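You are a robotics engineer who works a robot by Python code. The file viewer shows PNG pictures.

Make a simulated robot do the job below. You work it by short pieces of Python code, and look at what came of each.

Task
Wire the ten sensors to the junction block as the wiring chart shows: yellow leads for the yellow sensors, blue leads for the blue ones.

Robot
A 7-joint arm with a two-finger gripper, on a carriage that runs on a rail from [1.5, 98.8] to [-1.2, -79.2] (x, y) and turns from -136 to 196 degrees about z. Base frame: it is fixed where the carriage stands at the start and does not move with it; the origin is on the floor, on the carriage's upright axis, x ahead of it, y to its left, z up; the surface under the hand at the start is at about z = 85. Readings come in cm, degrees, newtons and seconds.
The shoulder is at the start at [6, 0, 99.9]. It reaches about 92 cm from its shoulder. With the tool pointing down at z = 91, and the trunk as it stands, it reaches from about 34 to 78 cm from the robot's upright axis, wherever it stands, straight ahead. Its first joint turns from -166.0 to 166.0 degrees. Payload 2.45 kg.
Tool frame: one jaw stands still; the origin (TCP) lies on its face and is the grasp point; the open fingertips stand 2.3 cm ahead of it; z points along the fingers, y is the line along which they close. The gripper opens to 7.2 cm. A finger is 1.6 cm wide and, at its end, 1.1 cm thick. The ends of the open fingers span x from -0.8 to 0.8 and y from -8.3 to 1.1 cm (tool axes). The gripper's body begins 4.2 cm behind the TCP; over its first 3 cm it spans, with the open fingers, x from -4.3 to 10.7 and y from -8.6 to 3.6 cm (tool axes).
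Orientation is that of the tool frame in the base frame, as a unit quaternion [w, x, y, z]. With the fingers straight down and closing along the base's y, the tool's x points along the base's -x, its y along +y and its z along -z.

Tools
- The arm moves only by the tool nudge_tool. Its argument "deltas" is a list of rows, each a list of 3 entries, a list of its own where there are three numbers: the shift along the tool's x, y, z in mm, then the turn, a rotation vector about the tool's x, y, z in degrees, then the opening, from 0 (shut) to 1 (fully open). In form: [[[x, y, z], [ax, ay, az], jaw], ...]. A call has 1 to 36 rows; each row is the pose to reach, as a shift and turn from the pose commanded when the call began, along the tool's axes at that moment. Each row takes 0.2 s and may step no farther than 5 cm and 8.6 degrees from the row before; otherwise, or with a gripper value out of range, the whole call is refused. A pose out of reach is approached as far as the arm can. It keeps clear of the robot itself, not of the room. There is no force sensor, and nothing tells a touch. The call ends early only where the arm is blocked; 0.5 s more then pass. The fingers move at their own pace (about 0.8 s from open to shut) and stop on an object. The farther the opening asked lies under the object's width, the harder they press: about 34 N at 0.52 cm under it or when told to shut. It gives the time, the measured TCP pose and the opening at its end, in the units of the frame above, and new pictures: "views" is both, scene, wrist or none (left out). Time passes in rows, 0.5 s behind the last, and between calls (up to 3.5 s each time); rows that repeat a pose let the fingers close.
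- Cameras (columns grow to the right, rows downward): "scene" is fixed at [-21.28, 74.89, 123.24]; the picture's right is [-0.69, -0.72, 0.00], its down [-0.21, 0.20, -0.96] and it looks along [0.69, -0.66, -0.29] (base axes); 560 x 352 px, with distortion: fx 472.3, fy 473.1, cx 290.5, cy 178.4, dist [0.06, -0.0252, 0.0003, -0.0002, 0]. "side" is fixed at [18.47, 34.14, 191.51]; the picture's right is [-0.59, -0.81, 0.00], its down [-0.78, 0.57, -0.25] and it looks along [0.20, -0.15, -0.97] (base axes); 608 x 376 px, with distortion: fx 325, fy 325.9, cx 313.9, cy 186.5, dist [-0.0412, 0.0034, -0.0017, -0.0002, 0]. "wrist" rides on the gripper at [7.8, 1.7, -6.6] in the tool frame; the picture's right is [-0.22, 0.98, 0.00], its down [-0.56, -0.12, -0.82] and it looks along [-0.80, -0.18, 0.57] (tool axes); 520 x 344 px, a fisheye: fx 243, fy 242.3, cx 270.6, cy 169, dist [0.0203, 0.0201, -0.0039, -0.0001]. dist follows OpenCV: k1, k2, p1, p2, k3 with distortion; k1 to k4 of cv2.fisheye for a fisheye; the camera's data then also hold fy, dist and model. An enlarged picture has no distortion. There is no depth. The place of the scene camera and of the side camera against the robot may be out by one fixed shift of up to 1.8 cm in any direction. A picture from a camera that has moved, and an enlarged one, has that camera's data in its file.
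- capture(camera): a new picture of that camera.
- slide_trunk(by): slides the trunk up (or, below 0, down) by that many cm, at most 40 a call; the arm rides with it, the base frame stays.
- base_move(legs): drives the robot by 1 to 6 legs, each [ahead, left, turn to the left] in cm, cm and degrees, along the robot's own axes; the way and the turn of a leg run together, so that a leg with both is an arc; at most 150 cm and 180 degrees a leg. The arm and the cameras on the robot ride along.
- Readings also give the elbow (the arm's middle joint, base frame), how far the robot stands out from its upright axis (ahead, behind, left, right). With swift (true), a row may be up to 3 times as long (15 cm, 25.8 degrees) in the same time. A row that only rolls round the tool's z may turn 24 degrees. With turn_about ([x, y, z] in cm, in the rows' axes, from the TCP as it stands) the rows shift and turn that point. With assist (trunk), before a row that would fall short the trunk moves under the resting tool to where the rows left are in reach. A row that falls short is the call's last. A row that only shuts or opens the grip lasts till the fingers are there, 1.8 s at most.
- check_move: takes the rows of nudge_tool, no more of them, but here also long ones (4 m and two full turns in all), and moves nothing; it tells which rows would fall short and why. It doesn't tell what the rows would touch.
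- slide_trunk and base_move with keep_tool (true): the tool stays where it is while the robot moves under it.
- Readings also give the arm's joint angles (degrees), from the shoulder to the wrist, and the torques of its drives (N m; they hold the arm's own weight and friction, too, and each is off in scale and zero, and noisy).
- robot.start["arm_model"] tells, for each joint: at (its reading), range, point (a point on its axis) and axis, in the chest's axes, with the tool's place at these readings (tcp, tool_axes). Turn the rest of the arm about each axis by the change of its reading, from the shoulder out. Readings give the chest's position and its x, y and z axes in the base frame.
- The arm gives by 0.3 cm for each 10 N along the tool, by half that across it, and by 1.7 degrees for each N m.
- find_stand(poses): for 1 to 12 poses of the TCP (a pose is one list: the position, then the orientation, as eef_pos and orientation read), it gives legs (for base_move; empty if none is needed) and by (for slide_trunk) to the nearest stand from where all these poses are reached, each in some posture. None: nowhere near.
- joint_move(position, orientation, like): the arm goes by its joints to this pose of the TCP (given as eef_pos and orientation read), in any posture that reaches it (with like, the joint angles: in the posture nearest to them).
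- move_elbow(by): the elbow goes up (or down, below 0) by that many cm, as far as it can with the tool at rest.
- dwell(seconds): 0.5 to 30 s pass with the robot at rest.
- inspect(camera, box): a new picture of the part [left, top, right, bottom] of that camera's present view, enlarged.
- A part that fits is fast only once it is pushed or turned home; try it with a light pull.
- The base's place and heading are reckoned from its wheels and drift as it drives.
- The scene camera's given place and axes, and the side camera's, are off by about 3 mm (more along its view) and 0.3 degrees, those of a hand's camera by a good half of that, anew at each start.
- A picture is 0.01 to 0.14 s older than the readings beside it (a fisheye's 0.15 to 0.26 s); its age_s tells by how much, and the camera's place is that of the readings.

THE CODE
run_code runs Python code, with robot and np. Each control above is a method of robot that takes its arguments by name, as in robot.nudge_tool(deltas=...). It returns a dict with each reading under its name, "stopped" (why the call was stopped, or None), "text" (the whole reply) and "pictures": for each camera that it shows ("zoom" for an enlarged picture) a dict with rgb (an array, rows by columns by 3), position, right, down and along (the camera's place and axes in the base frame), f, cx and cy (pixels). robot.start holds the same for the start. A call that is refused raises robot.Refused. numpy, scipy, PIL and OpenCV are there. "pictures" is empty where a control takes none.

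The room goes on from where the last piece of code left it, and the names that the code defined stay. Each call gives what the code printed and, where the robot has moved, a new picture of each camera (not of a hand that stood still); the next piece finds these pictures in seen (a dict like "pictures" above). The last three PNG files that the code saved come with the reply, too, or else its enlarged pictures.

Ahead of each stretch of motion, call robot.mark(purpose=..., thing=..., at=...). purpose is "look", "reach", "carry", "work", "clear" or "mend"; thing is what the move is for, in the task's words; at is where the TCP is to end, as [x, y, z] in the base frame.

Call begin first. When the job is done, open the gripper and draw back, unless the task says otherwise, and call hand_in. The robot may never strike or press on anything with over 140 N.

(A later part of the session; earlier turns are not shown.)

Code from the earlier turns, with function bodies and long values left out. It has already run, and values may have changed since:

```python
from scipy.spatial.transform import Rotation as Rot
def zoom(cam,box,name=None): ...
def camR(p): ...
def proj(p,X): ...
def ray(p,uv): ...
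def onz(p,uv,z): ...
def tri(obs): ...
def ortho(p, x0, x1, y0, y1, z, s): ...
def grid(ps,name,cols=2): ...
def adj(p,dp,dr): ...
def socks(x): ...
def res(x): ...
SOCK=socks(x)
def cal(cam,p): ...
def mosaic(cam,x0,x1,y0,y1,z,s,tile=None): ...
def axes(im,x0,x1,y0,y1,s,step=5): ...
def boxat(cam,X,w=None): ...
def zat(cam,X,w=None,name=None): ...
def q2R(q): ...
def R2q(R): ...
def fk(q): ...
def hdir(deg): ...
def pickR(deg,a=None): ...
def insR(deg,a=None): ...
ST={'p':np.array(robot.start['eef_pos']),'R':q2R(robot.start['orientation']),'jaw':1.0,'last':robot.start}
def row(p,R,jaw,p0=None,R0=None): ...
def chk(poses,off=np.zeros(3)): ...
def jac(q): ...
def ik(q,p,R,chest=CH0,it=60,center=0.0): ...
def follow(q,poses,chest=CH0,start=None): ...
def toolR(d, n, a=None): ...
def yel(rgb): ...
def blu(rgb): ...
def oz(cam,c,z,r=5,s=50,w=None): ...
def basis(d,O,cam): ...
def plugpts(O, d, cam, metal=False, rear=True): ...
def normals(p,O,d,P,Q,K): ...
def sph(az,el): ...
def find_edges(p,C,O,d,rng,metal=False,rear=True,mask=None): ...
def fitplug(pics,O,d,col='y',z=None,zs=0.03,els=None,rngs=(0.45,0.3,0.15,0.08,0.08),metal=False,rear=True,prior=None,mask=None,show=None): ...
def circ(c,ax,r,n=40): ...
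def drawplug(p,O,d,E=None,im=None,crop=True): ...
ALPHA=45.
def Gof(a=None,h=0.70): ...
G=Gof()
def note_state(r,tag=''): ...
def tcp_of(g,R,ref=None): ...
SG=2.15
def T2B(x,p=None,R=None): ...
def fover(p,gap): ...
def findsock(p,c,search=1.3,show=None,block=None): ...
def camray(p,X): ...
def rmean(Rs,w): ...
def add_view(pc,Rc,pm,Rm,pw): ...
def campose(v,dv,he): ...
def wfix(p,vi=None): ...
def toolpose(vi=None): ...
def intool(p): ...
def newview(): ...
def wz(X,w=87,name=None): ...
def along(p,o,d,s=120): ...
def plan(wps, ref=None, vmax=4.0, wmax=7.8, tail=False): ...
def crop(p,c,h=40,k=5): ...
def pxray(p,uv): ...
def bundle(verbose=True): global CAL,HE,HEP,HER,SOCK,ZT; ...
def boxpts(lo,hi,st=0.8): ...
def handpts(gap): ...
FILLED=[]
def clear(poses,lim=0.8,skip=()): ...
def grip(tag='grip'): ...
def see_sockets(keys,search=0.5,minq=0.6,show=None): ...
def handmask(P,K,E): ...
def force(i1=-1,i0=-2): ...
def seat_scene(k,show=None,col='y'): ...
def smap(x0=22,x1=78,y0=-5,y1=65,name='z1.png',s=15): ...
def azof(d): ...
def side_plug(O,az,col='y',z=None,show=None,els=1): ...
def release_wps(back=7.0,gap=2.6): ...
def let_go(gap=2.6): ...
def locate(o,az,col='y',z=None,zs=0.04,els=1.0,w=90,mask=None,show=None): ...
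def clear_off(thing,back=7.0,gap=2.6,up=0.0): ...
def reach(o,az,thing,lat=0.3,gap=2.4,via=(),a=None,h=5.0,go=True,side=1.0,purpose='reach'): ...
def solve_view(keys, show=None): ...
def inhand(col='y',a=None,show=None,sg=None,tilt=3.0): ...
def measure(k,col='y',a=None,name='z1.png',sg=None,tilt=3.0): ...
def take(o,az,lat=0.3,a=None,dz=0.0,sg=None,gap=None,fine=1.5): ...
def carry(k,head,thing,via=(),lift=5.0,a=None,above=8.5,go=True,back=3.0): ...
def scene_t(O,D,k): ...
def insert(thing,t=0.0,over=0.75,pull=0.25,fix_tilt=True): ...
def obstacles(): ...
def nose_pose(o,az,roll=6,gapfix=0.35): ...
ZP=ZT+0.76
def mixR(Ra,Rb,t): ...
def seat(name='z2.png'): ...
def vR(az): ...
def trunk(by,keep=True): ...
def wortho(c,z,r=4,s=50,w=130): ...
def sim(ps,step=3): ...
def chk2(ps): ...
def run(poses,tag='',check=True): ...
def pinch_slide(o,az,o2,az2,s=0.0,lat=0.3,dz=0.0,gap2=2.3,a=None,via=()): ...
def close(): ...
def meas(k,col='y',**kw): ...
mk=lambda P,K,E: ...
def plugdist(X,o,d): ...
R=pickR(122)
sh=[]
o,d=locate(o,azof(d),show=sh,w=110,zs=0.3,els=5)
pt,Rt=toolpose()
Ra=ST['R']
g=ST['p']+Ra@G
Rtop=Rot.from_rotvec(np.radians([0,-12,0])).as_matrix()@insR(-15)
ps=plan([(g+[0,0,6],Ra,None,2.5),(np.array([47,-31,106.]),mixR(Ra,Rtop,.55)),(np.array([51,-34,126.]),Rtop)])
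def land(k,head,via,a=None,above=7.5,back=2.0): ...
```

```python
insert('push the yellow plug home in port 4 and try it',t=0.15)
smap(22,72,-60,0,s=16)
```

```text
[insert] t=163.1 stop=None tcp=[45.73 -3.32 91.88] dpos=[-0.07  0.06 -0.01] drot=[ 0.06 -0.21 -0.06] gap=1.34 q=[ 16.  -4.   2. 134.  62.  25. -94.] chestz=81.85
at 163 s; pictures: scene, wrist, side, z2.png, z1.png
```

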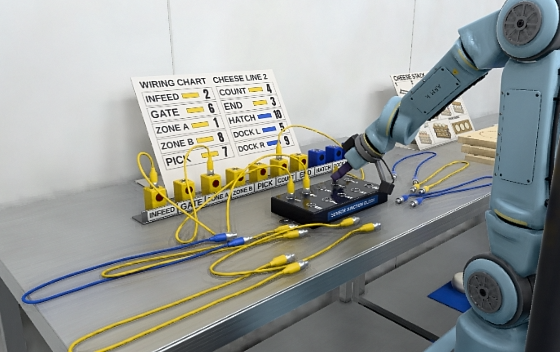

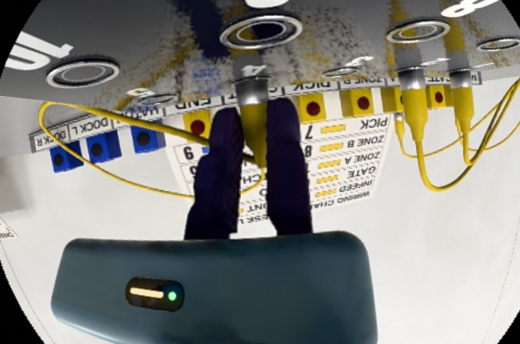

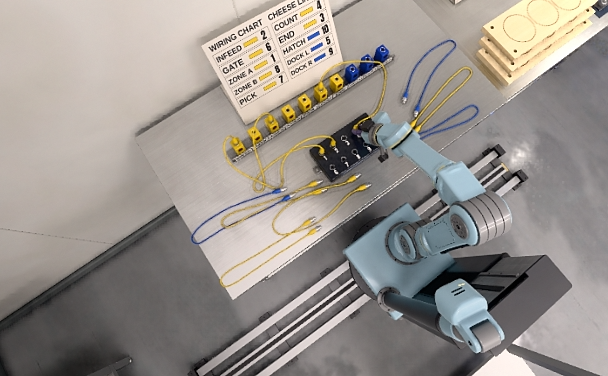

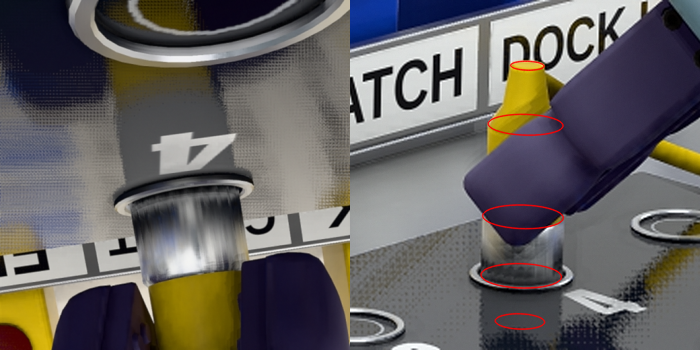

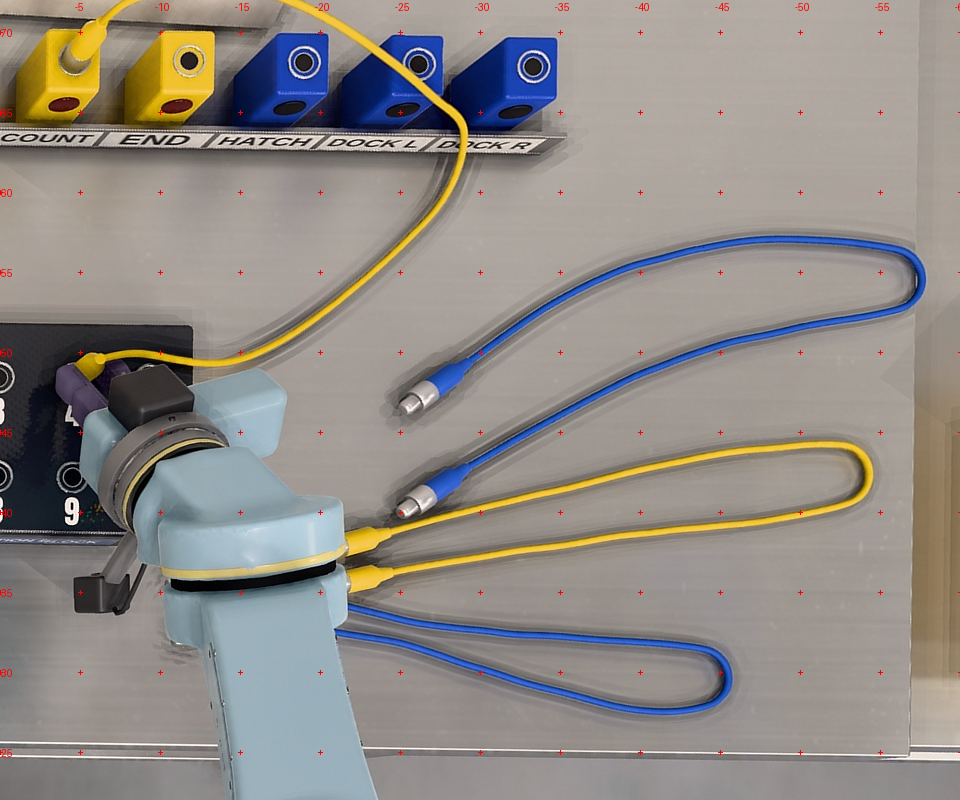

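```python
FILLED.append(4)
sh=[]; o,d=side_plug([46.9,-25.6],132,'b',show=sh); az=azof(d)
clear_off('yellow plug in port 4',gap=2.4)
reach(o,az,'blue lead for DOCK L, first plug',lat=0.3,gap=2.4,side=1.2,via=[(np.array([42,-14,98.]),mixR(ST['R'],pickR(az),0.45))])
o,d=locate(o,az,'b',show=sh)
grid([sh[1],zat('scene',SOCK[5],60),zat('side',SOCK[5],50),zat('scene',SOCK['DOCK L'],70)],'z1.png')
```

```text
side [ 46.91 -25.85  85.74] 125.9 (49, 0.1)
[clear] t=164.7 stop=None tcp=[40.79 -4.17 96.89] dpos=[-0.15  0.2   0.05] drot=[-0.33  0.   -0.08] gap=2.44 q=[ 20. -15.   2. 134.  40.  36. -80.] chestz=81.89
rows 19 way {} grasp {}
CHECK: would fall short: row 14, 15, 16, 17, 18, 19 (row 14: joint 6 at its end (1 is at the shoulder); short by 0.4 cm and 2.0 degrees; the last pose is in reach with the trunk moved by 5.0 cm; with assist the robot looks for a place from which the rows are in reach)
Traceback (most recent call last):
  File "code69", line 4, in <module>
    reach(o,az,'blue lead for DOCK L, first plug',lat=0.3,gap=2.4,side=1.2,via=[(np.array([42,-14,98.]),mixR(ST['R'],pickR(az),0.45))])
    ~~~~~^^^^^^^^^^^^^^^^^^^^^^^^^^^^^^^^^^^^^^^^^^^^^^^^^^^^^^^^^^^^^^^^^^^^^^^^^^^^^^^^^^^^^^^^^^^^^^^^^^^^^^^^^^^^^^^^^^^^^^^^^^^^^^
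  File "code36", line 16, in reach
    robot.mark(purpose=purpose,thing=thing,at=tcp_of(g,R)); run(ps,'reach'); newview()
                                                            ~~~^^^^^^^^^^^^
  File "code59", line 10, in run
    if 'every row' not in c['text']: print('CHECK:',c['text']); raise RuntimeError('out of reach')
                                                                ^^^^^^^^^^^^^^^^^^^^^^^^^^^^^^^^^^
RuntimeError: out of reach
at 165 s; pictures: scene, wrist, side, 593_zoom.png
```

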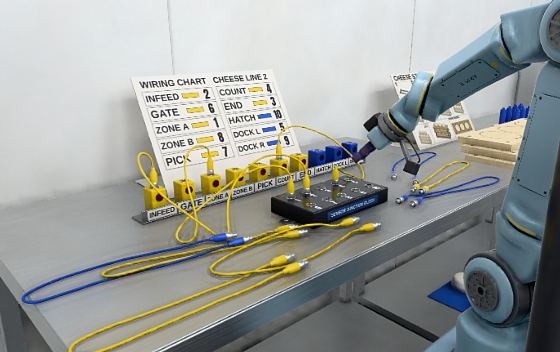

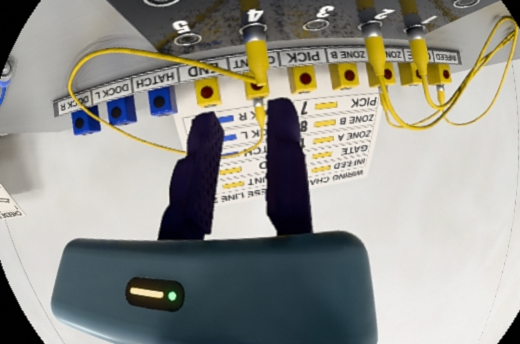

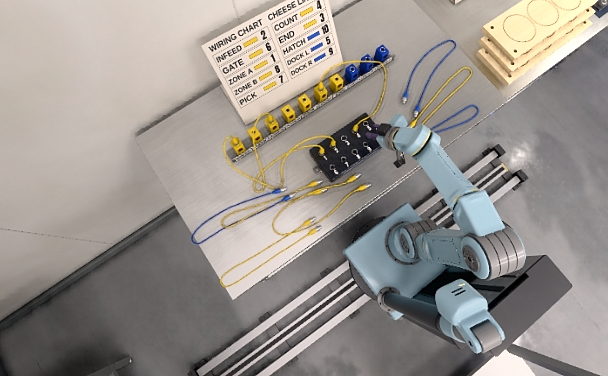

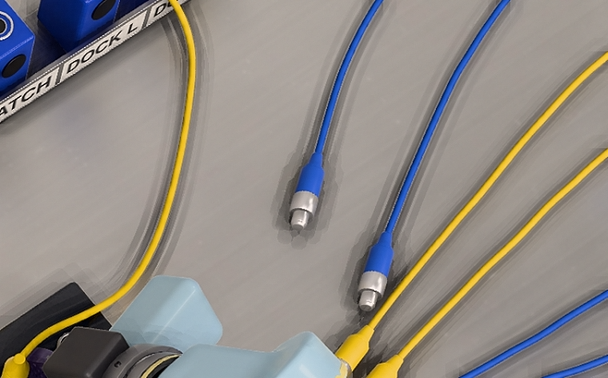

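```python
def reach(o,az,thing,lat=0.3,gap=2.4,via=(),a=None,h=5.0,go=True,side=1.0,purpose='reach',less=12,gaz=None):
    R=pickR(az,a); g=np.array(o)-SG*hdir(az if gaz is None else gaz)+R[:,1]*lat; g[2]=o[2]
    wps=list(via)+[(g+[0,0,h+3]+R[:,1]*side,pickR(az,(ALPHA if a is None else a)-less)),(g+[0,0,h]+R[:,1]*side,R,None,2.0)]
    w=wps[0]; wps[0]=(w[0],w[1],gap,w[3] if len(w)>3 else None)
    ps=plan(wps,tail=True)
    fin=[(g+[0,0,dz]-R@Gof(a),R,gap/7.2) for dz in(0,1.5,3)]
    cw=clear(ps); print('rows',len(ps),'way',cw,'grasp',{k:v for k,v in clear(fin,1.0).items() if k not in(('fix','table'),('mov','table'))})
    if go:
        assert all(v[0]>0.3 for v in cw.values()),'way not clear'
        robot.mark(purpose=purpose,thing=thing,at=tcp_of(g,R)); run(ps,'reach'); newview()
    else: return ps+fin[:1]+[(fin[0][0]+[0,0,4],R,0)]
for a_ in(126,120,114):
    ps=reach(o,a_,'',side=1.2,h=4,via=[(np.array([42,-14,98.]),mixR(ST['R'],pickR(a_),0.45))],go=False,gaz=az); chk2(ps)
    q=np.array(ST['last']['joint angles']); print([x_[0].round(0) for x_ in follow(q,[p[:2] for p in ps],np.array([0,0,81.9]))[-3:]])
```

```text
rows 18 way {} grasp {}
every row is in reach
[array([ 45.,  47.,  22.,  57., -71., 164., -45.]), array([ 45.,  47.,  18.,  63., -55., 148., -34.]), array([ 47.,  46.,  22.,  58., -70., 164., -45.])]
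rows 18 way {} grasp {}
every row is in reach
[array([ 41.,  45.,   8.,  58., -57., 161., -43.]), array([ 38.,  46.,   1.,  64., -43., 146., -36.]), array([ 41.,  44.,   6.,  60., -56., 160., -44.])]
rows 19 way {} grasp {}
every row is in reach
[array([ 41.,  45.,   6.,  60., -46., 154., -33.]), array([ 39.,  45.,   0.,  66., -36., 142., -29.]), array([ 41.,  43.,   5.,  62., -46., 153., -34.])]
at 165 s; pictures: scene, wrist, side
```

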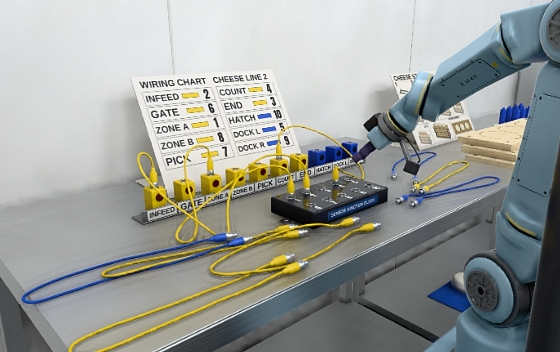

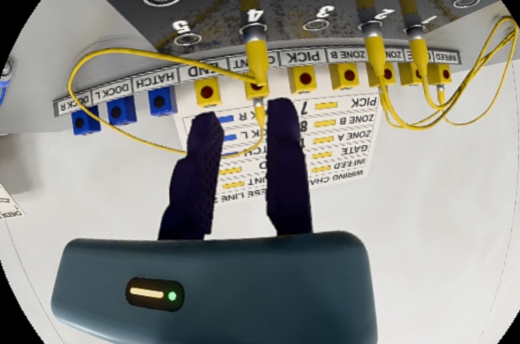

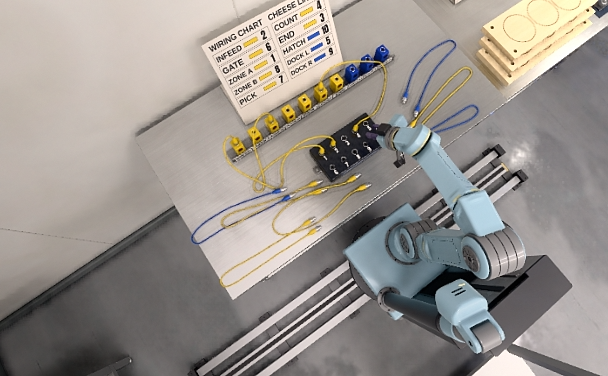

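```python
reach(o,117,'blue lead for DOCK L, first plug',side=1.2,h=4,via=[(np.array([42,-14,98.]),mixR(ST['R'],pickR(117),0.45))],gaz=az)
sh=[]; o,d=locate(o,az,'b',show=sh)
grid([sh[0],zat('scene',SOCK[5],60),zat('side',SOCK[5],50),zat('scene',SOCK['DOCK L'],70)],'z1.png')
```

```text
rows 19 way {} grasp {}
[reach] t=168.8 stop=None tcp=[ 50.63 -27.46  91.29] dpos=[-0.01  0.06  0.06] drot=[-0.1  -0.06 -0.19] gap=2.44 q=[ 41.  45.   7.  59. -50. 156. -36.] chestz=81.85
wrist [ 47.09 -25.94  85.83] 126.2 el -0.5 (49, 0.23) moved [ 0.18 -0.1   0.09]
at 169 s; pictures: scene, wrist, side, z1.png
```

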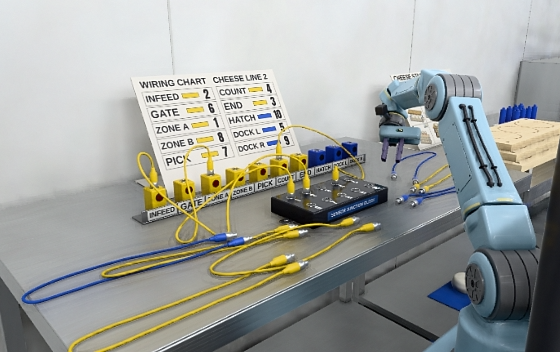

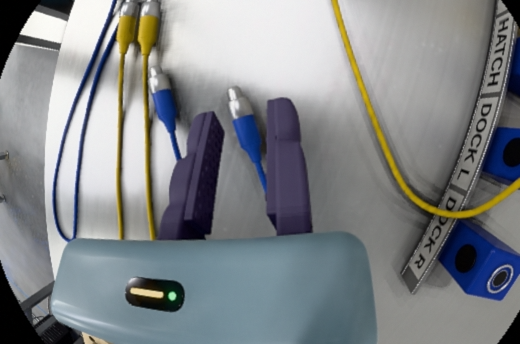

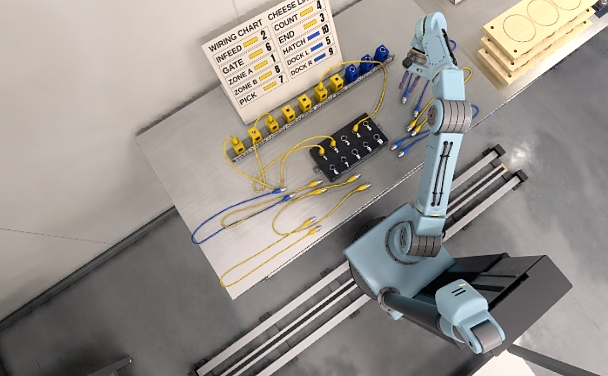

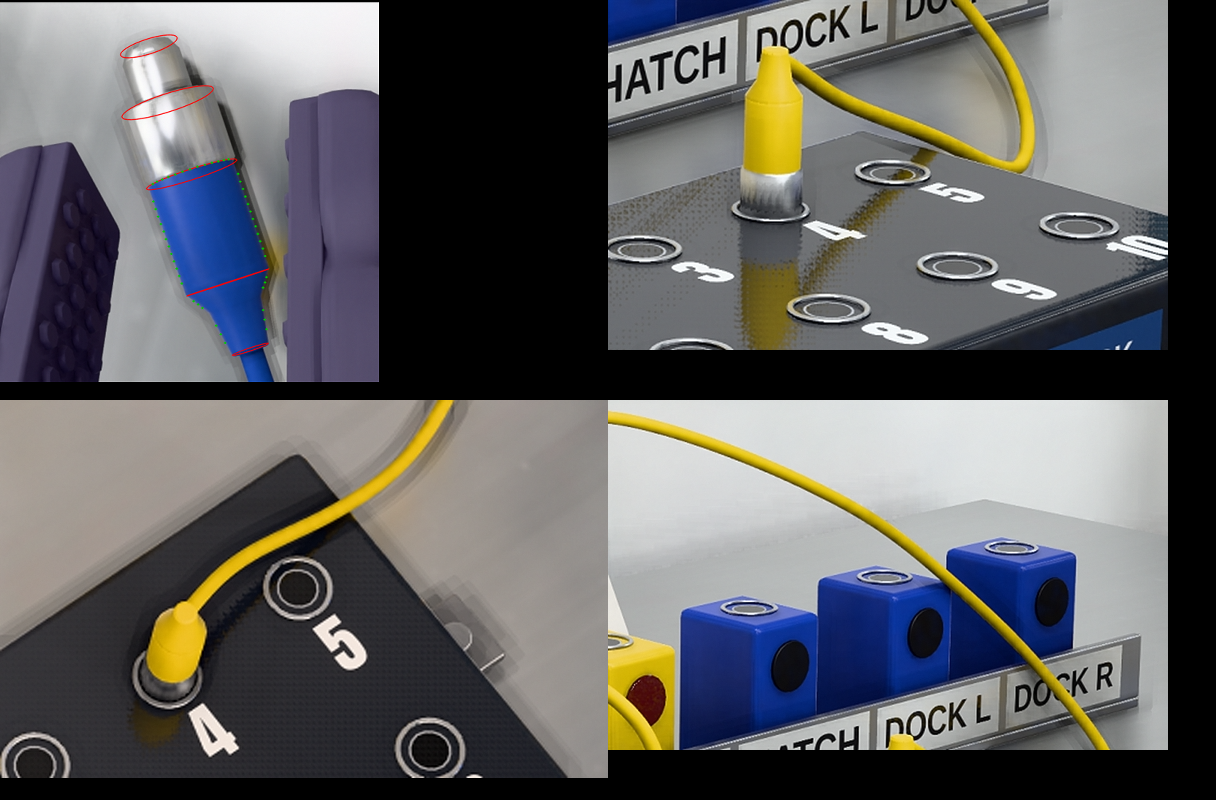

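```python
def take(o,az,lat=0.3,a=None,dz=0.0,sg=None,gap=None,fine=1.5,gaz=None):
    R=pickR(az,a); g=np.array(o)-(SG if sg is None else sg)*hdir(az if gaz is None else gaz)+R[:,1]*lat; g[2]=ZP+dz
    ps=plan([(g+[0,0,fine+0.6],R,gap,2.0),(g,R,None,0.8)],ref=Gof(a))
    print('take',{k:v for k,v in clear(ps,0.8).items() if k not in(('fix','table'),('mov','table'))})
    run(ps+[(ps[-1][0],R,ps[-1][2]),(ps[-1][0],R,0.0)],'take',check=False)
    assert 1.15<ST['last']['finger_gap']<1.5,'gap'
take(o,118,lat=0.45,gaz=azof(d))
Ra=ST['R']; Rb=insR(-10)
carry('DOCK L',-10,'blue lead, first plug to the DOCK L sensor',lift=3.5,via=[(np.array([52.,-25,97]),mixR(Ra,Rb,0.45))],back=1.5,above=8)
meas('DOCK L','b')
```

```text
take {}
[take] t=170.9 stop=None tcp=[ 49.72 -27.99  87.23] dpos=[-0.18  0.07 -0.01] drot=[-0.03 -0.06 -0.3 ] gap=1.35 q=[ 40.  46.   3.  64. -40. 144. -32.] chestz=81.85
rows 20 way {} seated {}
[carry] t=175.2 stop=None tcp=[ 64.12 -21.91  96.78] dpos=[-0.07  0.12  0.19] drot=[ 0.2  -0.12 -0.1 ] gap=1.3 q=[ 34.  22.  14.  91.   3.  28. -27.] chestz=81.85
 sock DOCK L [0.07 0.06 0.  ] 0.527 1.0 used
 sock DOCK R [ 0.29 -0.    0.  ] 0.579 0.17 
 sock HATCH [0.02 0.03 0.  ] 0.522 1.0 used
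 view dv [-0.09 -0.05  0.02  0.05  0.02 -0.02] true-cmd [-0.09 -0.01  0.13] res 1.3
 in hand: s 2.19 n -0.192 y -0.64 tilt n,y [-0.09  0.31] (44, 0.11)
 collar-socket [-0.16  0.12  2.23] tip [-0.16  0.13  1.33] axis [0.0, 0.008, -1.0]
 scene t 0.16 22.3 6.4
at 175 s; pictures: scene, wrist, side, z1.png
```

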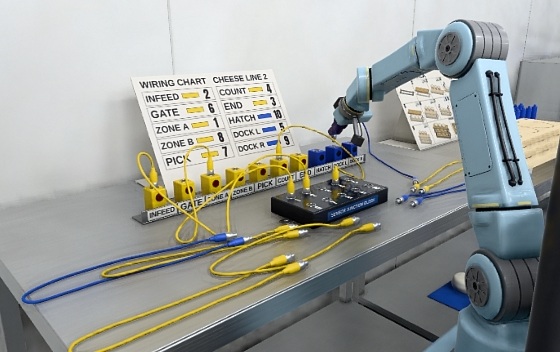

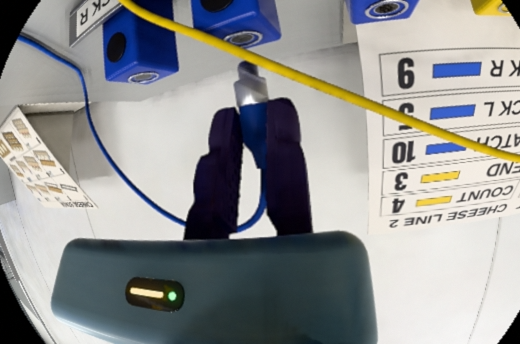

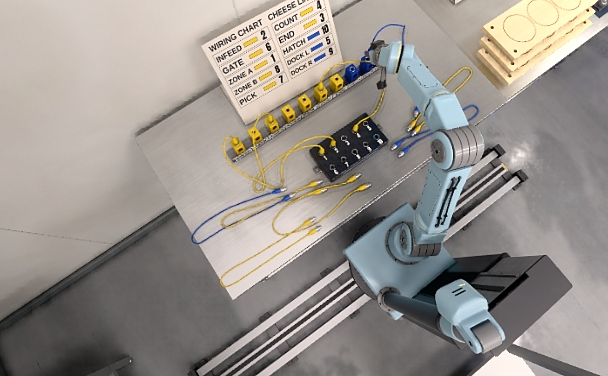

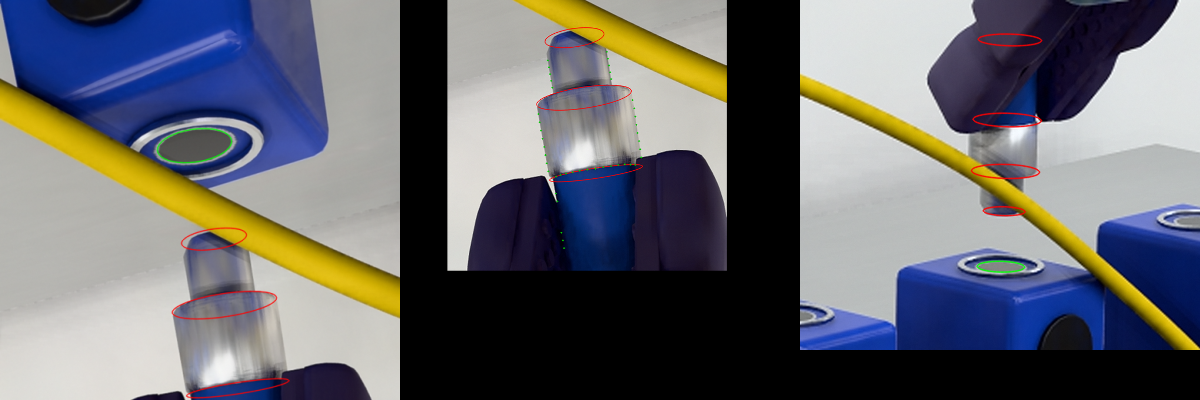

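```python
insert('push the blue plug home in DOCK L and try it',t=0.13)
smap(22,78,-60,0,s=15)
```

```text
[insert] t=177.7 stop=None tcp=[ 64.23 -22.12  94.56] dpos=[-0.   -0.01 -0.07] drot=[ 0.27  0.24 -0.2 ] gap=1.3 q=[ 34.  23.  14.  94.   4.  24. -27.] chestz=81.82
at 178 s; pictures: scene, wrist, side, z2.png, z1.png
```

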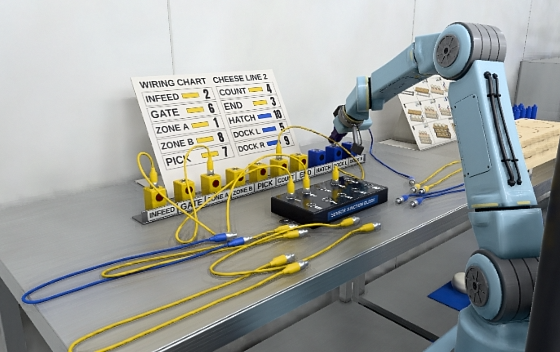

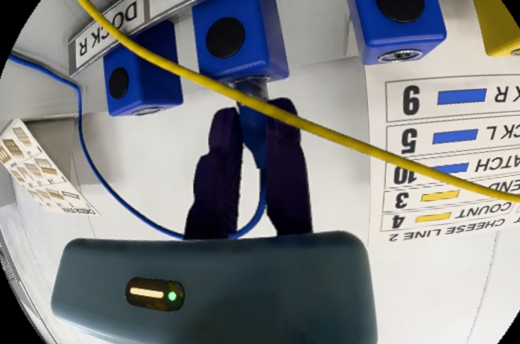

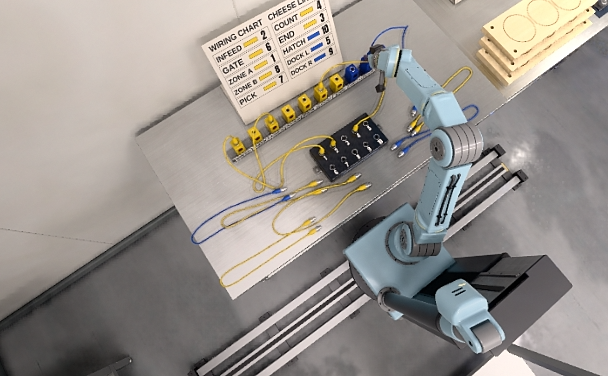

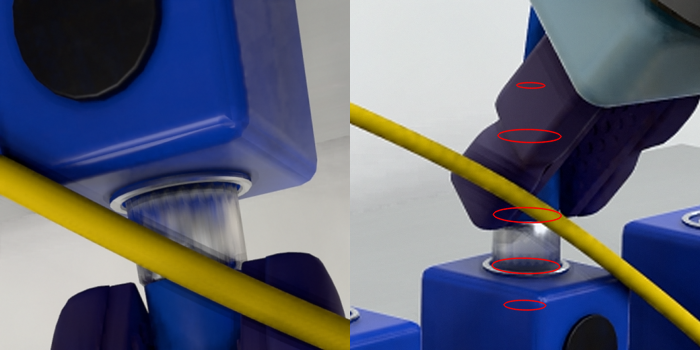

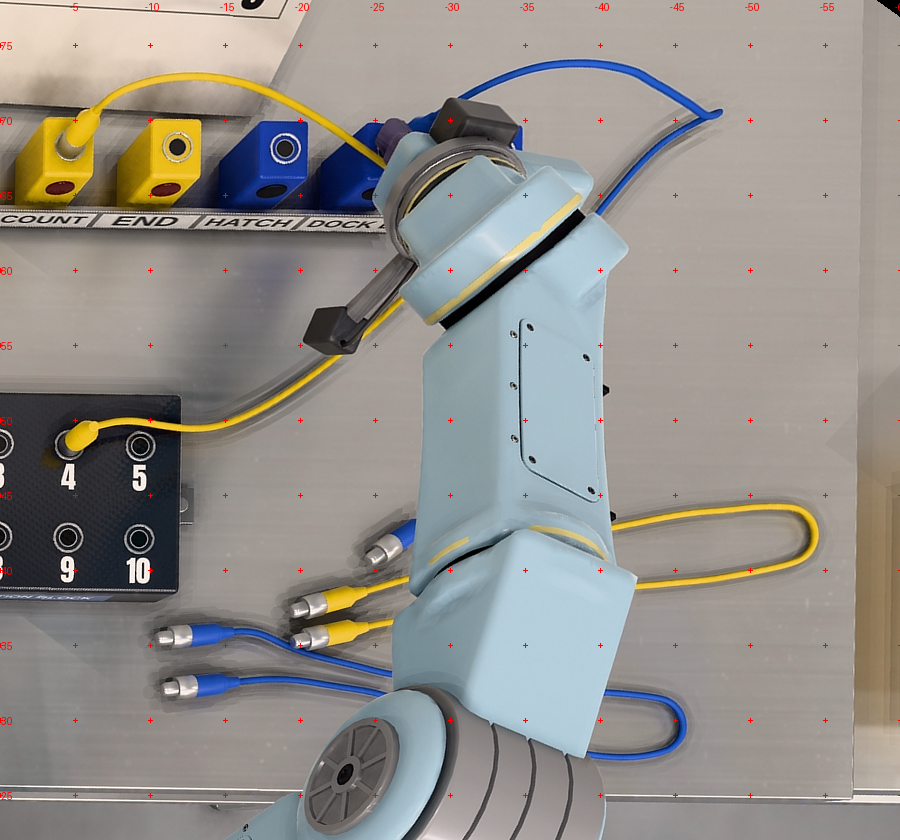

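```python
FILLED.append('DOCK L')
sh=[]; o,d=side_plug([41.1,-25.2],125,'b',show=sh); az=azof(d)
clear_off('blue plug in the DOCK L sensor',gap=2.4)
reach(o,min(az,119),'DOCK L lead, second plug',side=1.2,h=4,via=[(np.array([51,-23,97.]),mixR(ST['R'],pickR(119),0.45))],gaz=az)
o,d=locate(o,az,'b',show=sh)
grid([sh[1],wortho(o+[0.5,-1.5,0],ZP,4,50,150)],'z1.png')
```

```text
side [ 41.07 -25.26  85.75] 126.0 (38, 0.01)
[clear] t=179.4 stop=None tcp=[ 59.38 -20.86  99.88] dpos=[-0.03  0.09  0.3 ] drot=[-0.06 -0.09 -0.08] gap=2.45 q=[ 38.  14.  16.  98.   5.  30. -30.] chestz=81.85
rows 17 way {} grasp {}
[reach] t=183.1 stop=None tcp=[ 44.63 -26.72  91.35] dpos=[-0.17  0.13  0.11] drot=[-0.15  0.05 -0.35] gap=2.45 q=[ 43.  36.   4.  75. -42. 143. -33.] chestz=81.85
wrist [ 41.23 -25.31  85.82] 125.3 el -0.1 (49, 0.3) moved [ 0.16 -0.04  0.07]
at 183 s; pictures: scene, wrist, side, z1.png
```

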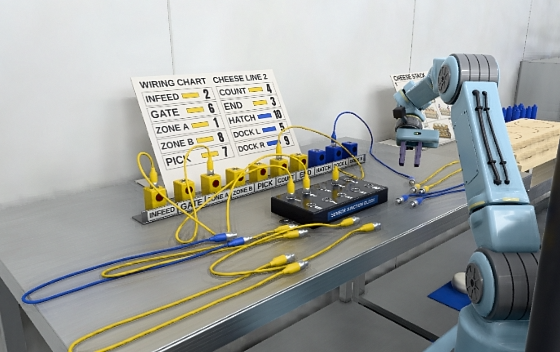

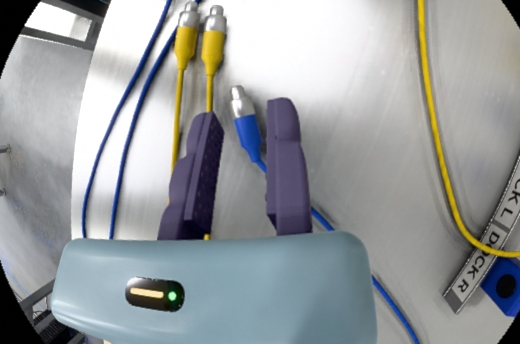

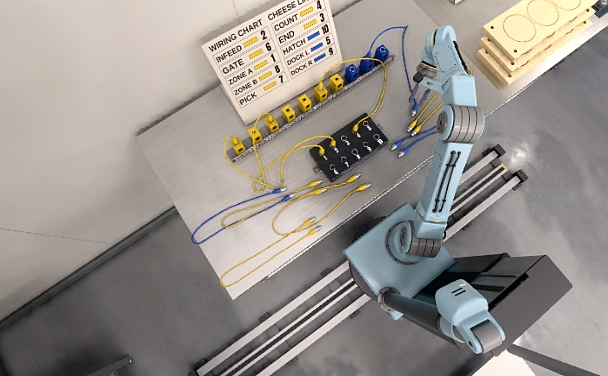

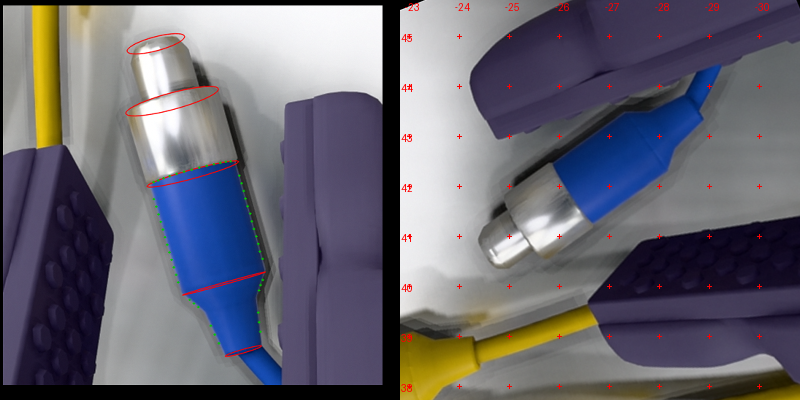

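```python
take(o,121,lat=0.45,gaz=azof(d))
Ra=ST['R']; Rb=insR(10)
carry(5,10,'DOCK L lead, second plug to port 5',lift=4,via=[(np.array([41.,-19,97]),mixR(Ra,Rb,0.5))],back=3,above=6.5)
meas(5,'b')
```

```text
take {}
[take] t=185.0 stop=None tcp=[ 43.96 -27.19  87.29] dpos=[-0.07  0.17  0.05] drot=[-0.23  0.   -0.07] gap=1.37 q=[ 42.  38.   3.  79. -37. 134. -31.] chestz=81.85
rows 21 way {} seated {}
[carry] t=189.5 stop=None tcp=[45.92 -7.58 94.08] dpos=[-0.05  0.09  0.08] drot=[-0.02  0.01 -0.07] gap=1.34 q=[ 26.  -5.   6. 130.  52.  29. -86.] chestz=81.85
 sock 5 [-0.03 -0.01  0.  ] 0.526 1.0 used
 sock 3 [-0.01  0.06  0.  ] 0.656 0.36 
 view dv [ 0.01  0.01  0.01  0.   -0.    0.  ] true-cmd [0.03 0.06 0.11] res 0.2
 in hand: s 1.99 n -0.095 y -0.641 tilt n,y [-1.12  0.87] (41, 0.09)
 collar-socket [-0.02  0.17  2.42] tip [-0.04  0.18  1.52] axis [-0.021, 0.011, -1.0]
 scene t 0.16 15.2 5.6
at 190 s; pictures: scene, wrist, side, z1.png
```

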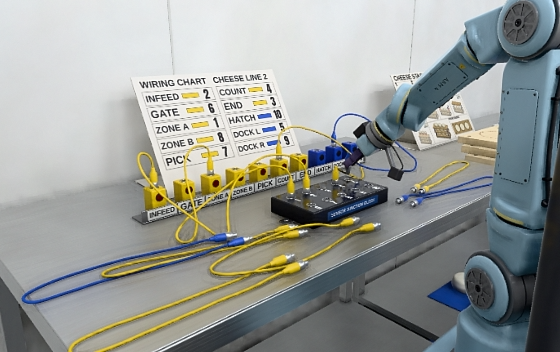

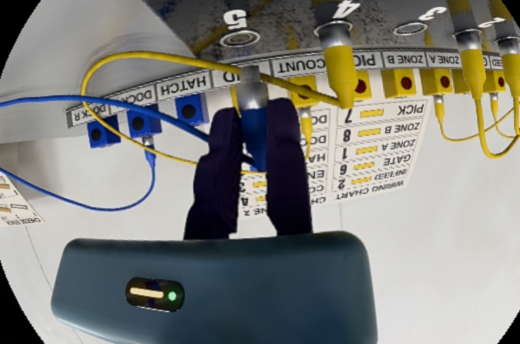

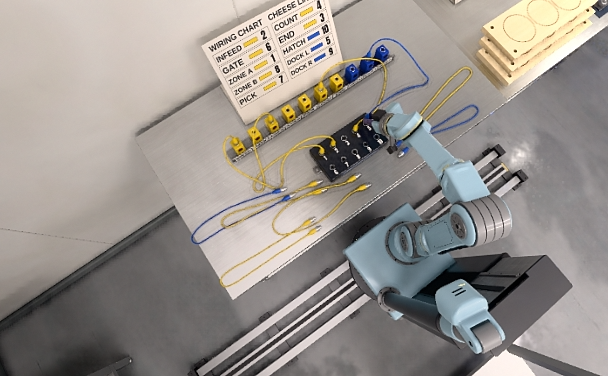

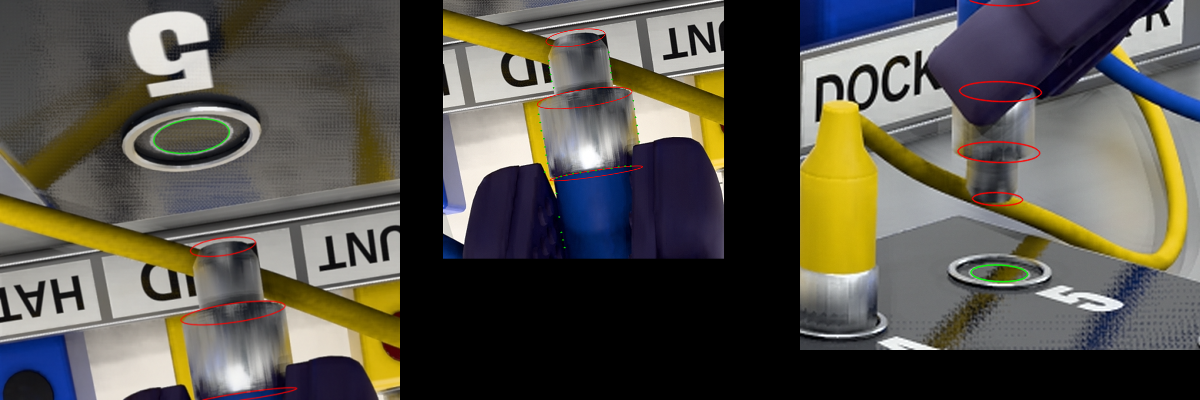

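```python
insert('push the blue plug home in port 5 and try it',t=0.14)
smap(22,78,-60,0,s=15)
```

```text
[insert] t=192.6 stop=None tcp=[45.77 -7.84 91.68] dpos=[-0.1   0.   -0.18] drot=[ 0.02  0.16 -0.18] gap=1.34 q=[ 25.  -3.   5. 133.  61.  26. -95.] chestz=81.8
at 193 s; pictures: scene, wrist, side, z2.png, z1.png
```

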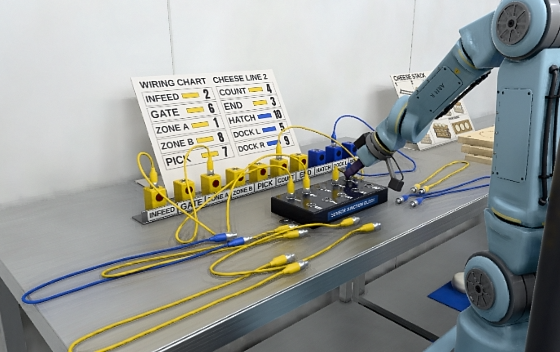

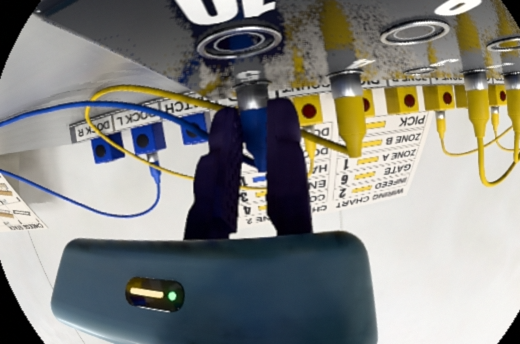

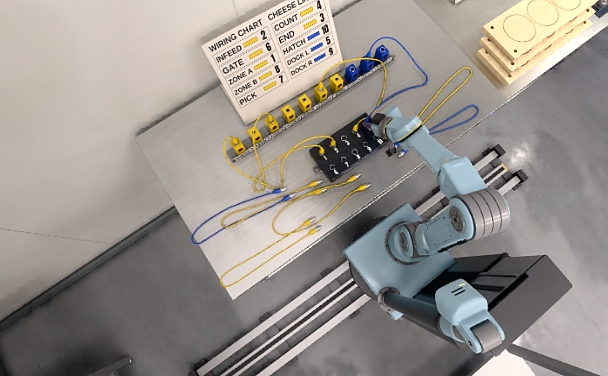

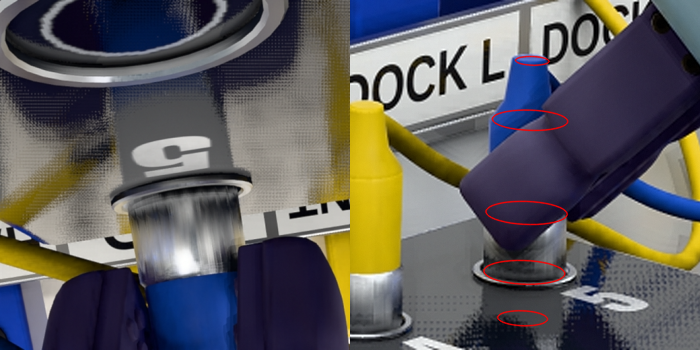

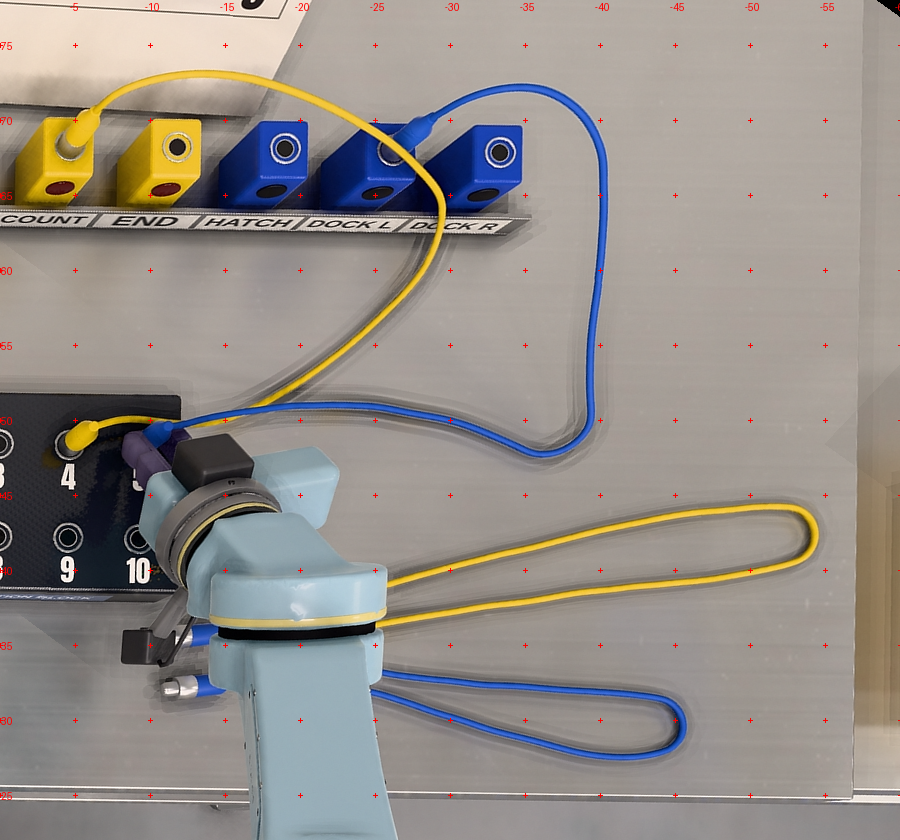

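```python
FILLED.append(5)
clear_off('blue plug in port 5',gap=2.2)
o=np.array([37.6,-20.4,ZP]); az=103
reach(o,az,'yellow lead for END, first plug',gap=2.2,side=1.5,h=4.5,via=[(np.array([39,-15,97.]),mixR(ST['R'],pickR(az),0.45))])
sh=[]; o,d=locate(o,az,show=sh,mask=lambda P,K,E:np.ones(len(K),bool))
grid([sh[0],wortho(o+[-1,-2,0],ZP,4,60,150)],'z1.png')
```

```text
[clear] t=194.2 stop=None tcp=[41.07 -8.25 96.92] dpos=[0.13 0.16 0.11] drot=[ 0.12  0.17 -0.13] gap=2.25 q=[ 32. -13.   6. 132.  42.  39. -84.] chestz=81.79
rows 19 way {} grasp {}
[reach] t=198.4 stop=None tcp=[ 40.76 -22.88  91.84] dpos=[-0.03  0.08  0.1 ] drot=[-0.18 -0.06 -0.19] gap=2.25 q=[ 49.  26.   8.  92. -21. 123. -10.] chestz=81.78
wrist [ 37.61 -20.35  85.79] 105.0 el -0.8 (49, 0.41) moved [0.01 0.05 0.04]
at 198 s; pictures: scene, wrist, side, z1.png
```

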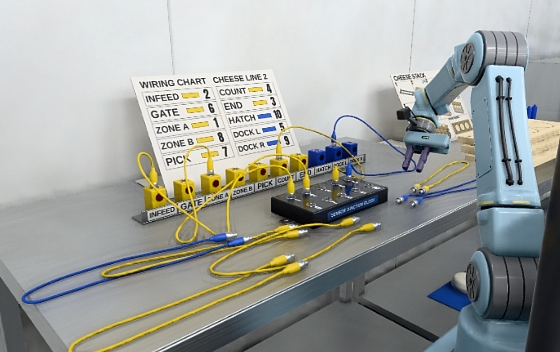

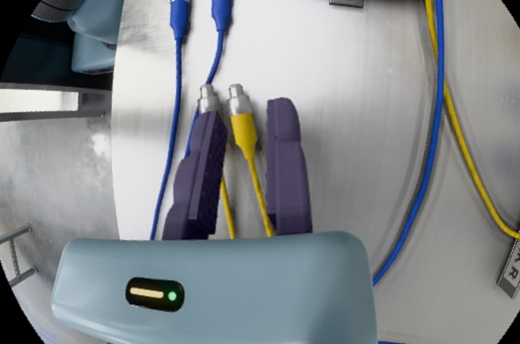

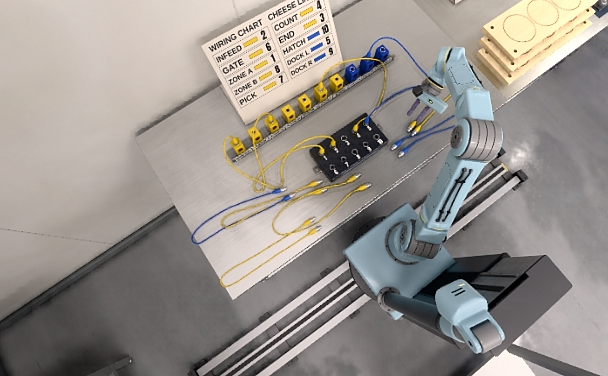

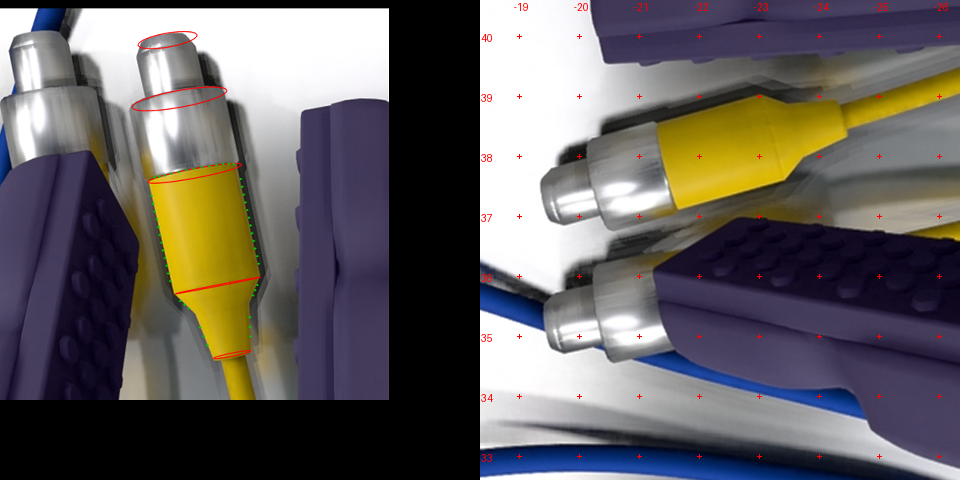

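```python
R=pickR(103); g=o-2.2*d+R[:,1]*0.86; g[2]=ZP
ps=plan([(g+[0,0,1.8],R,None,2.0),(g,R,None,0.5)],tail=True); run(ps,'down',check=False); newview()
sh=[]; o,d=locate(o,azof(d),show=sh,w=110,zs=0.3,els=5); pt,Rt=toolpose(); e=Rt.T@(o-SG*d-pt)-G; print(e)
assert abs(e@[-.707,0,.707])<0.25 and ST['pm'][2]-ST['p'][2]<0.3
close()
Ra=ST['R']; Rb=insR(5)
carry('END',5,'yellow lead, first plug to the END sensor',lift=5,via=[(np.array([46.,-20,101]),mixR(Ra,Rb,0.5)),(np.array([56.,-10,102]),mixR(Ra,Rb,0.9))],back=2,above=8)
meas('END')
```

```text
[down] t=200.5 stop=None tcp=[ 39.84 -23.15  87.36] dpos=[-0.13 -0.    0.12] drot=[-0.25 -0.14 -0.22] gap=2.25 q=[ 48.  28.   6.  97. -16. 114.  -9.] chestz=81.78
wrist [ 37.94 -20.26  86.12] 104.2 el 0.3 (49, 0.27) moved [0.33 0.08 0.33]
[ 0.28 -0.51 -0.17]
Traceback (most recent call last):
  File "code78", line 4, in <module>
    assert abs(e@[-.707,0,.707])<0.25 and ST['pm'][2]-ST['p'][2]<0.3
           ^^^^^^^^^^^^^^^^^^^^^^^^^^^^^^^^^^^^^^^^^^^^^^^^^^^^^^^^^
AssertionError
at 200 s; pictures: scene, wrist, side, 681_zoom.png
```

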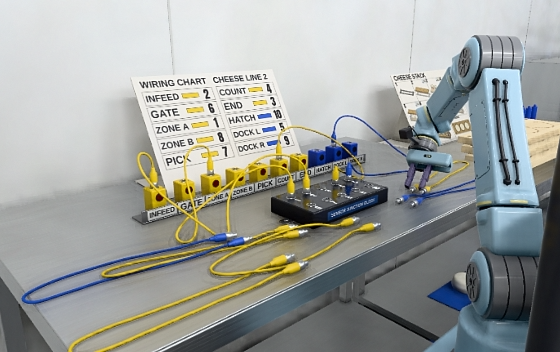

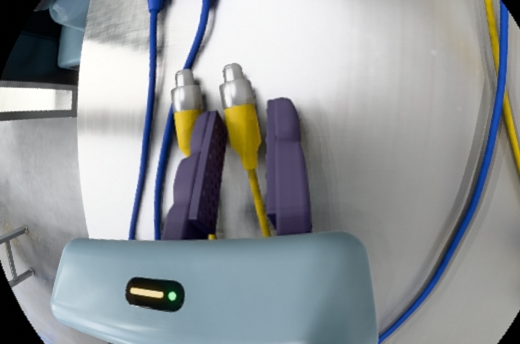

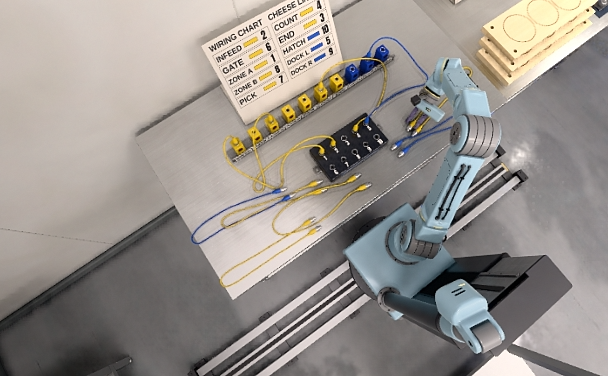

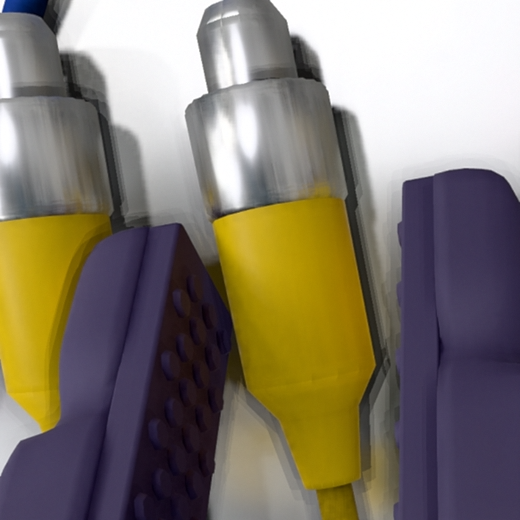

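```python
close()
Ra=ST['R']; Rb=insR(5)
carry('END',5,'yellow lead, first plug to the END sensor',lift=5,via=[(np.array([46.,-20,101]),mixR(Ra,Rb,0.5)),(np.array([56.,-10,102]),mixR(Ra,Rb,0.9))],back=2,above=8)
meas('END')
```

```text
[grip] t=201.2 stop=None tcp=[ 39.84 -23.15  87.36] dpos=[-0.13 -0.    0.12] drot=[-0.25 -0.14 -0.22] gap=1.31 q=[ 48.  28.   6.  97. -16. 114.  -9.] chestz=81.78
rows 23 way {} seated {}
[carry] t=206.1 stop=None tcp=[64.02 -8.68 96.8 ] dpos=[-0.18  0.12  0.21] drot=[0.36 0.16 0.12] gap=1.31 q=[ 30.  18.  24.  98.   4.  26. -31.] chestz=81.78
 sock END [-0.18 -0.05  0.  ] 0.52 1.0 used
 sock HATCH [-0.13  0.03  0.  ] 0.521 1.0 used
 view dv [ 0.01  0.07  0.06  0.04 -0.01 -0.02] true-cmd [0.01 0.09 0.17] res 1.0
 in hand: s 2.26 n -0.106 y -0.636 tilt n,y [-0.3   0.11] (50, 0.15)
 collar-socket [-0.02  0.2   2.2 ] tip [-0.02  0.21  1.3 ] axis [-0.006, 0.005, -1.0]
 scene t 0.06 17.3 6.2
at 206 s; pictures: scene, wrist, side, z1.png
```

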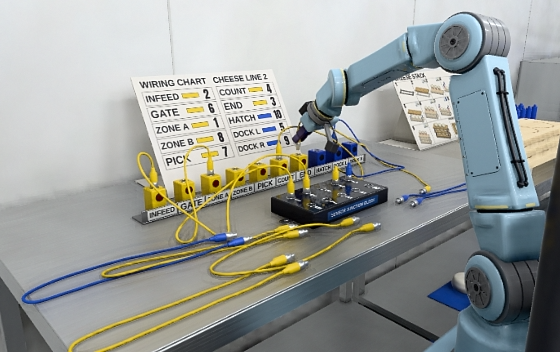

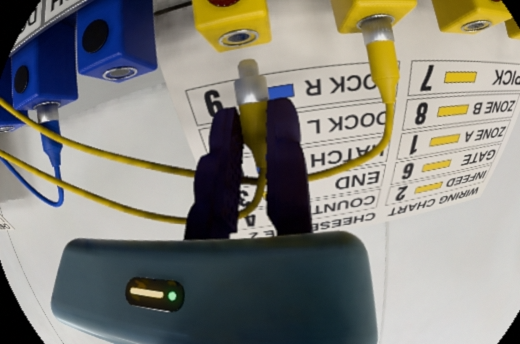

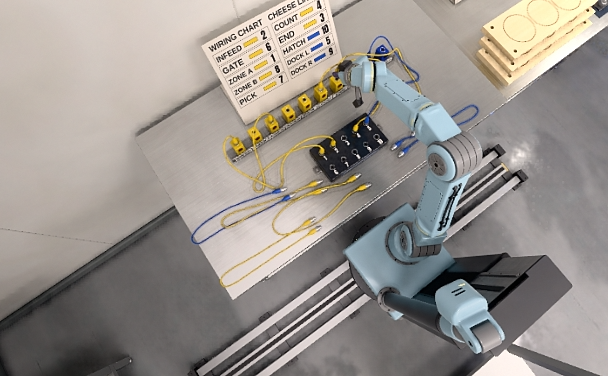

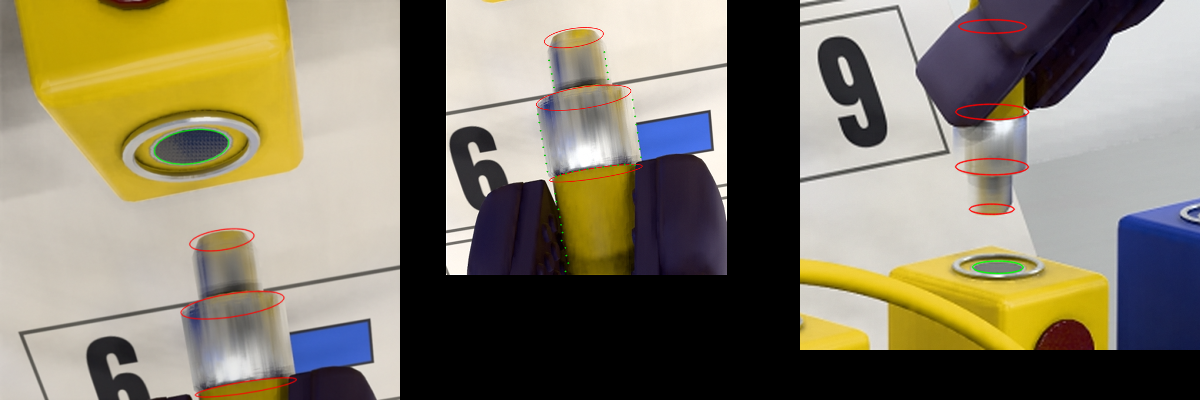

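```python
insert('push the yellow plug home in END and try it',t=0.06)
smap(22,78,-60,0,s=15); zoom('scene',[320,110,480,220],'z3.png');
```

```text
[insert] t=208.7 stop=None tcp=[64.14 -8.89 94.51] dpos=[-0.02  0.11 -0.14] drot=[ 0.07 -0.07  0.24] gap=1.31 q=[ 31.  19.  24. 100.   6.  22. -32.] chestz=81.75
at 209 s; pictures: scene, wrist, side, z2.png, z1.png, z3.png
```

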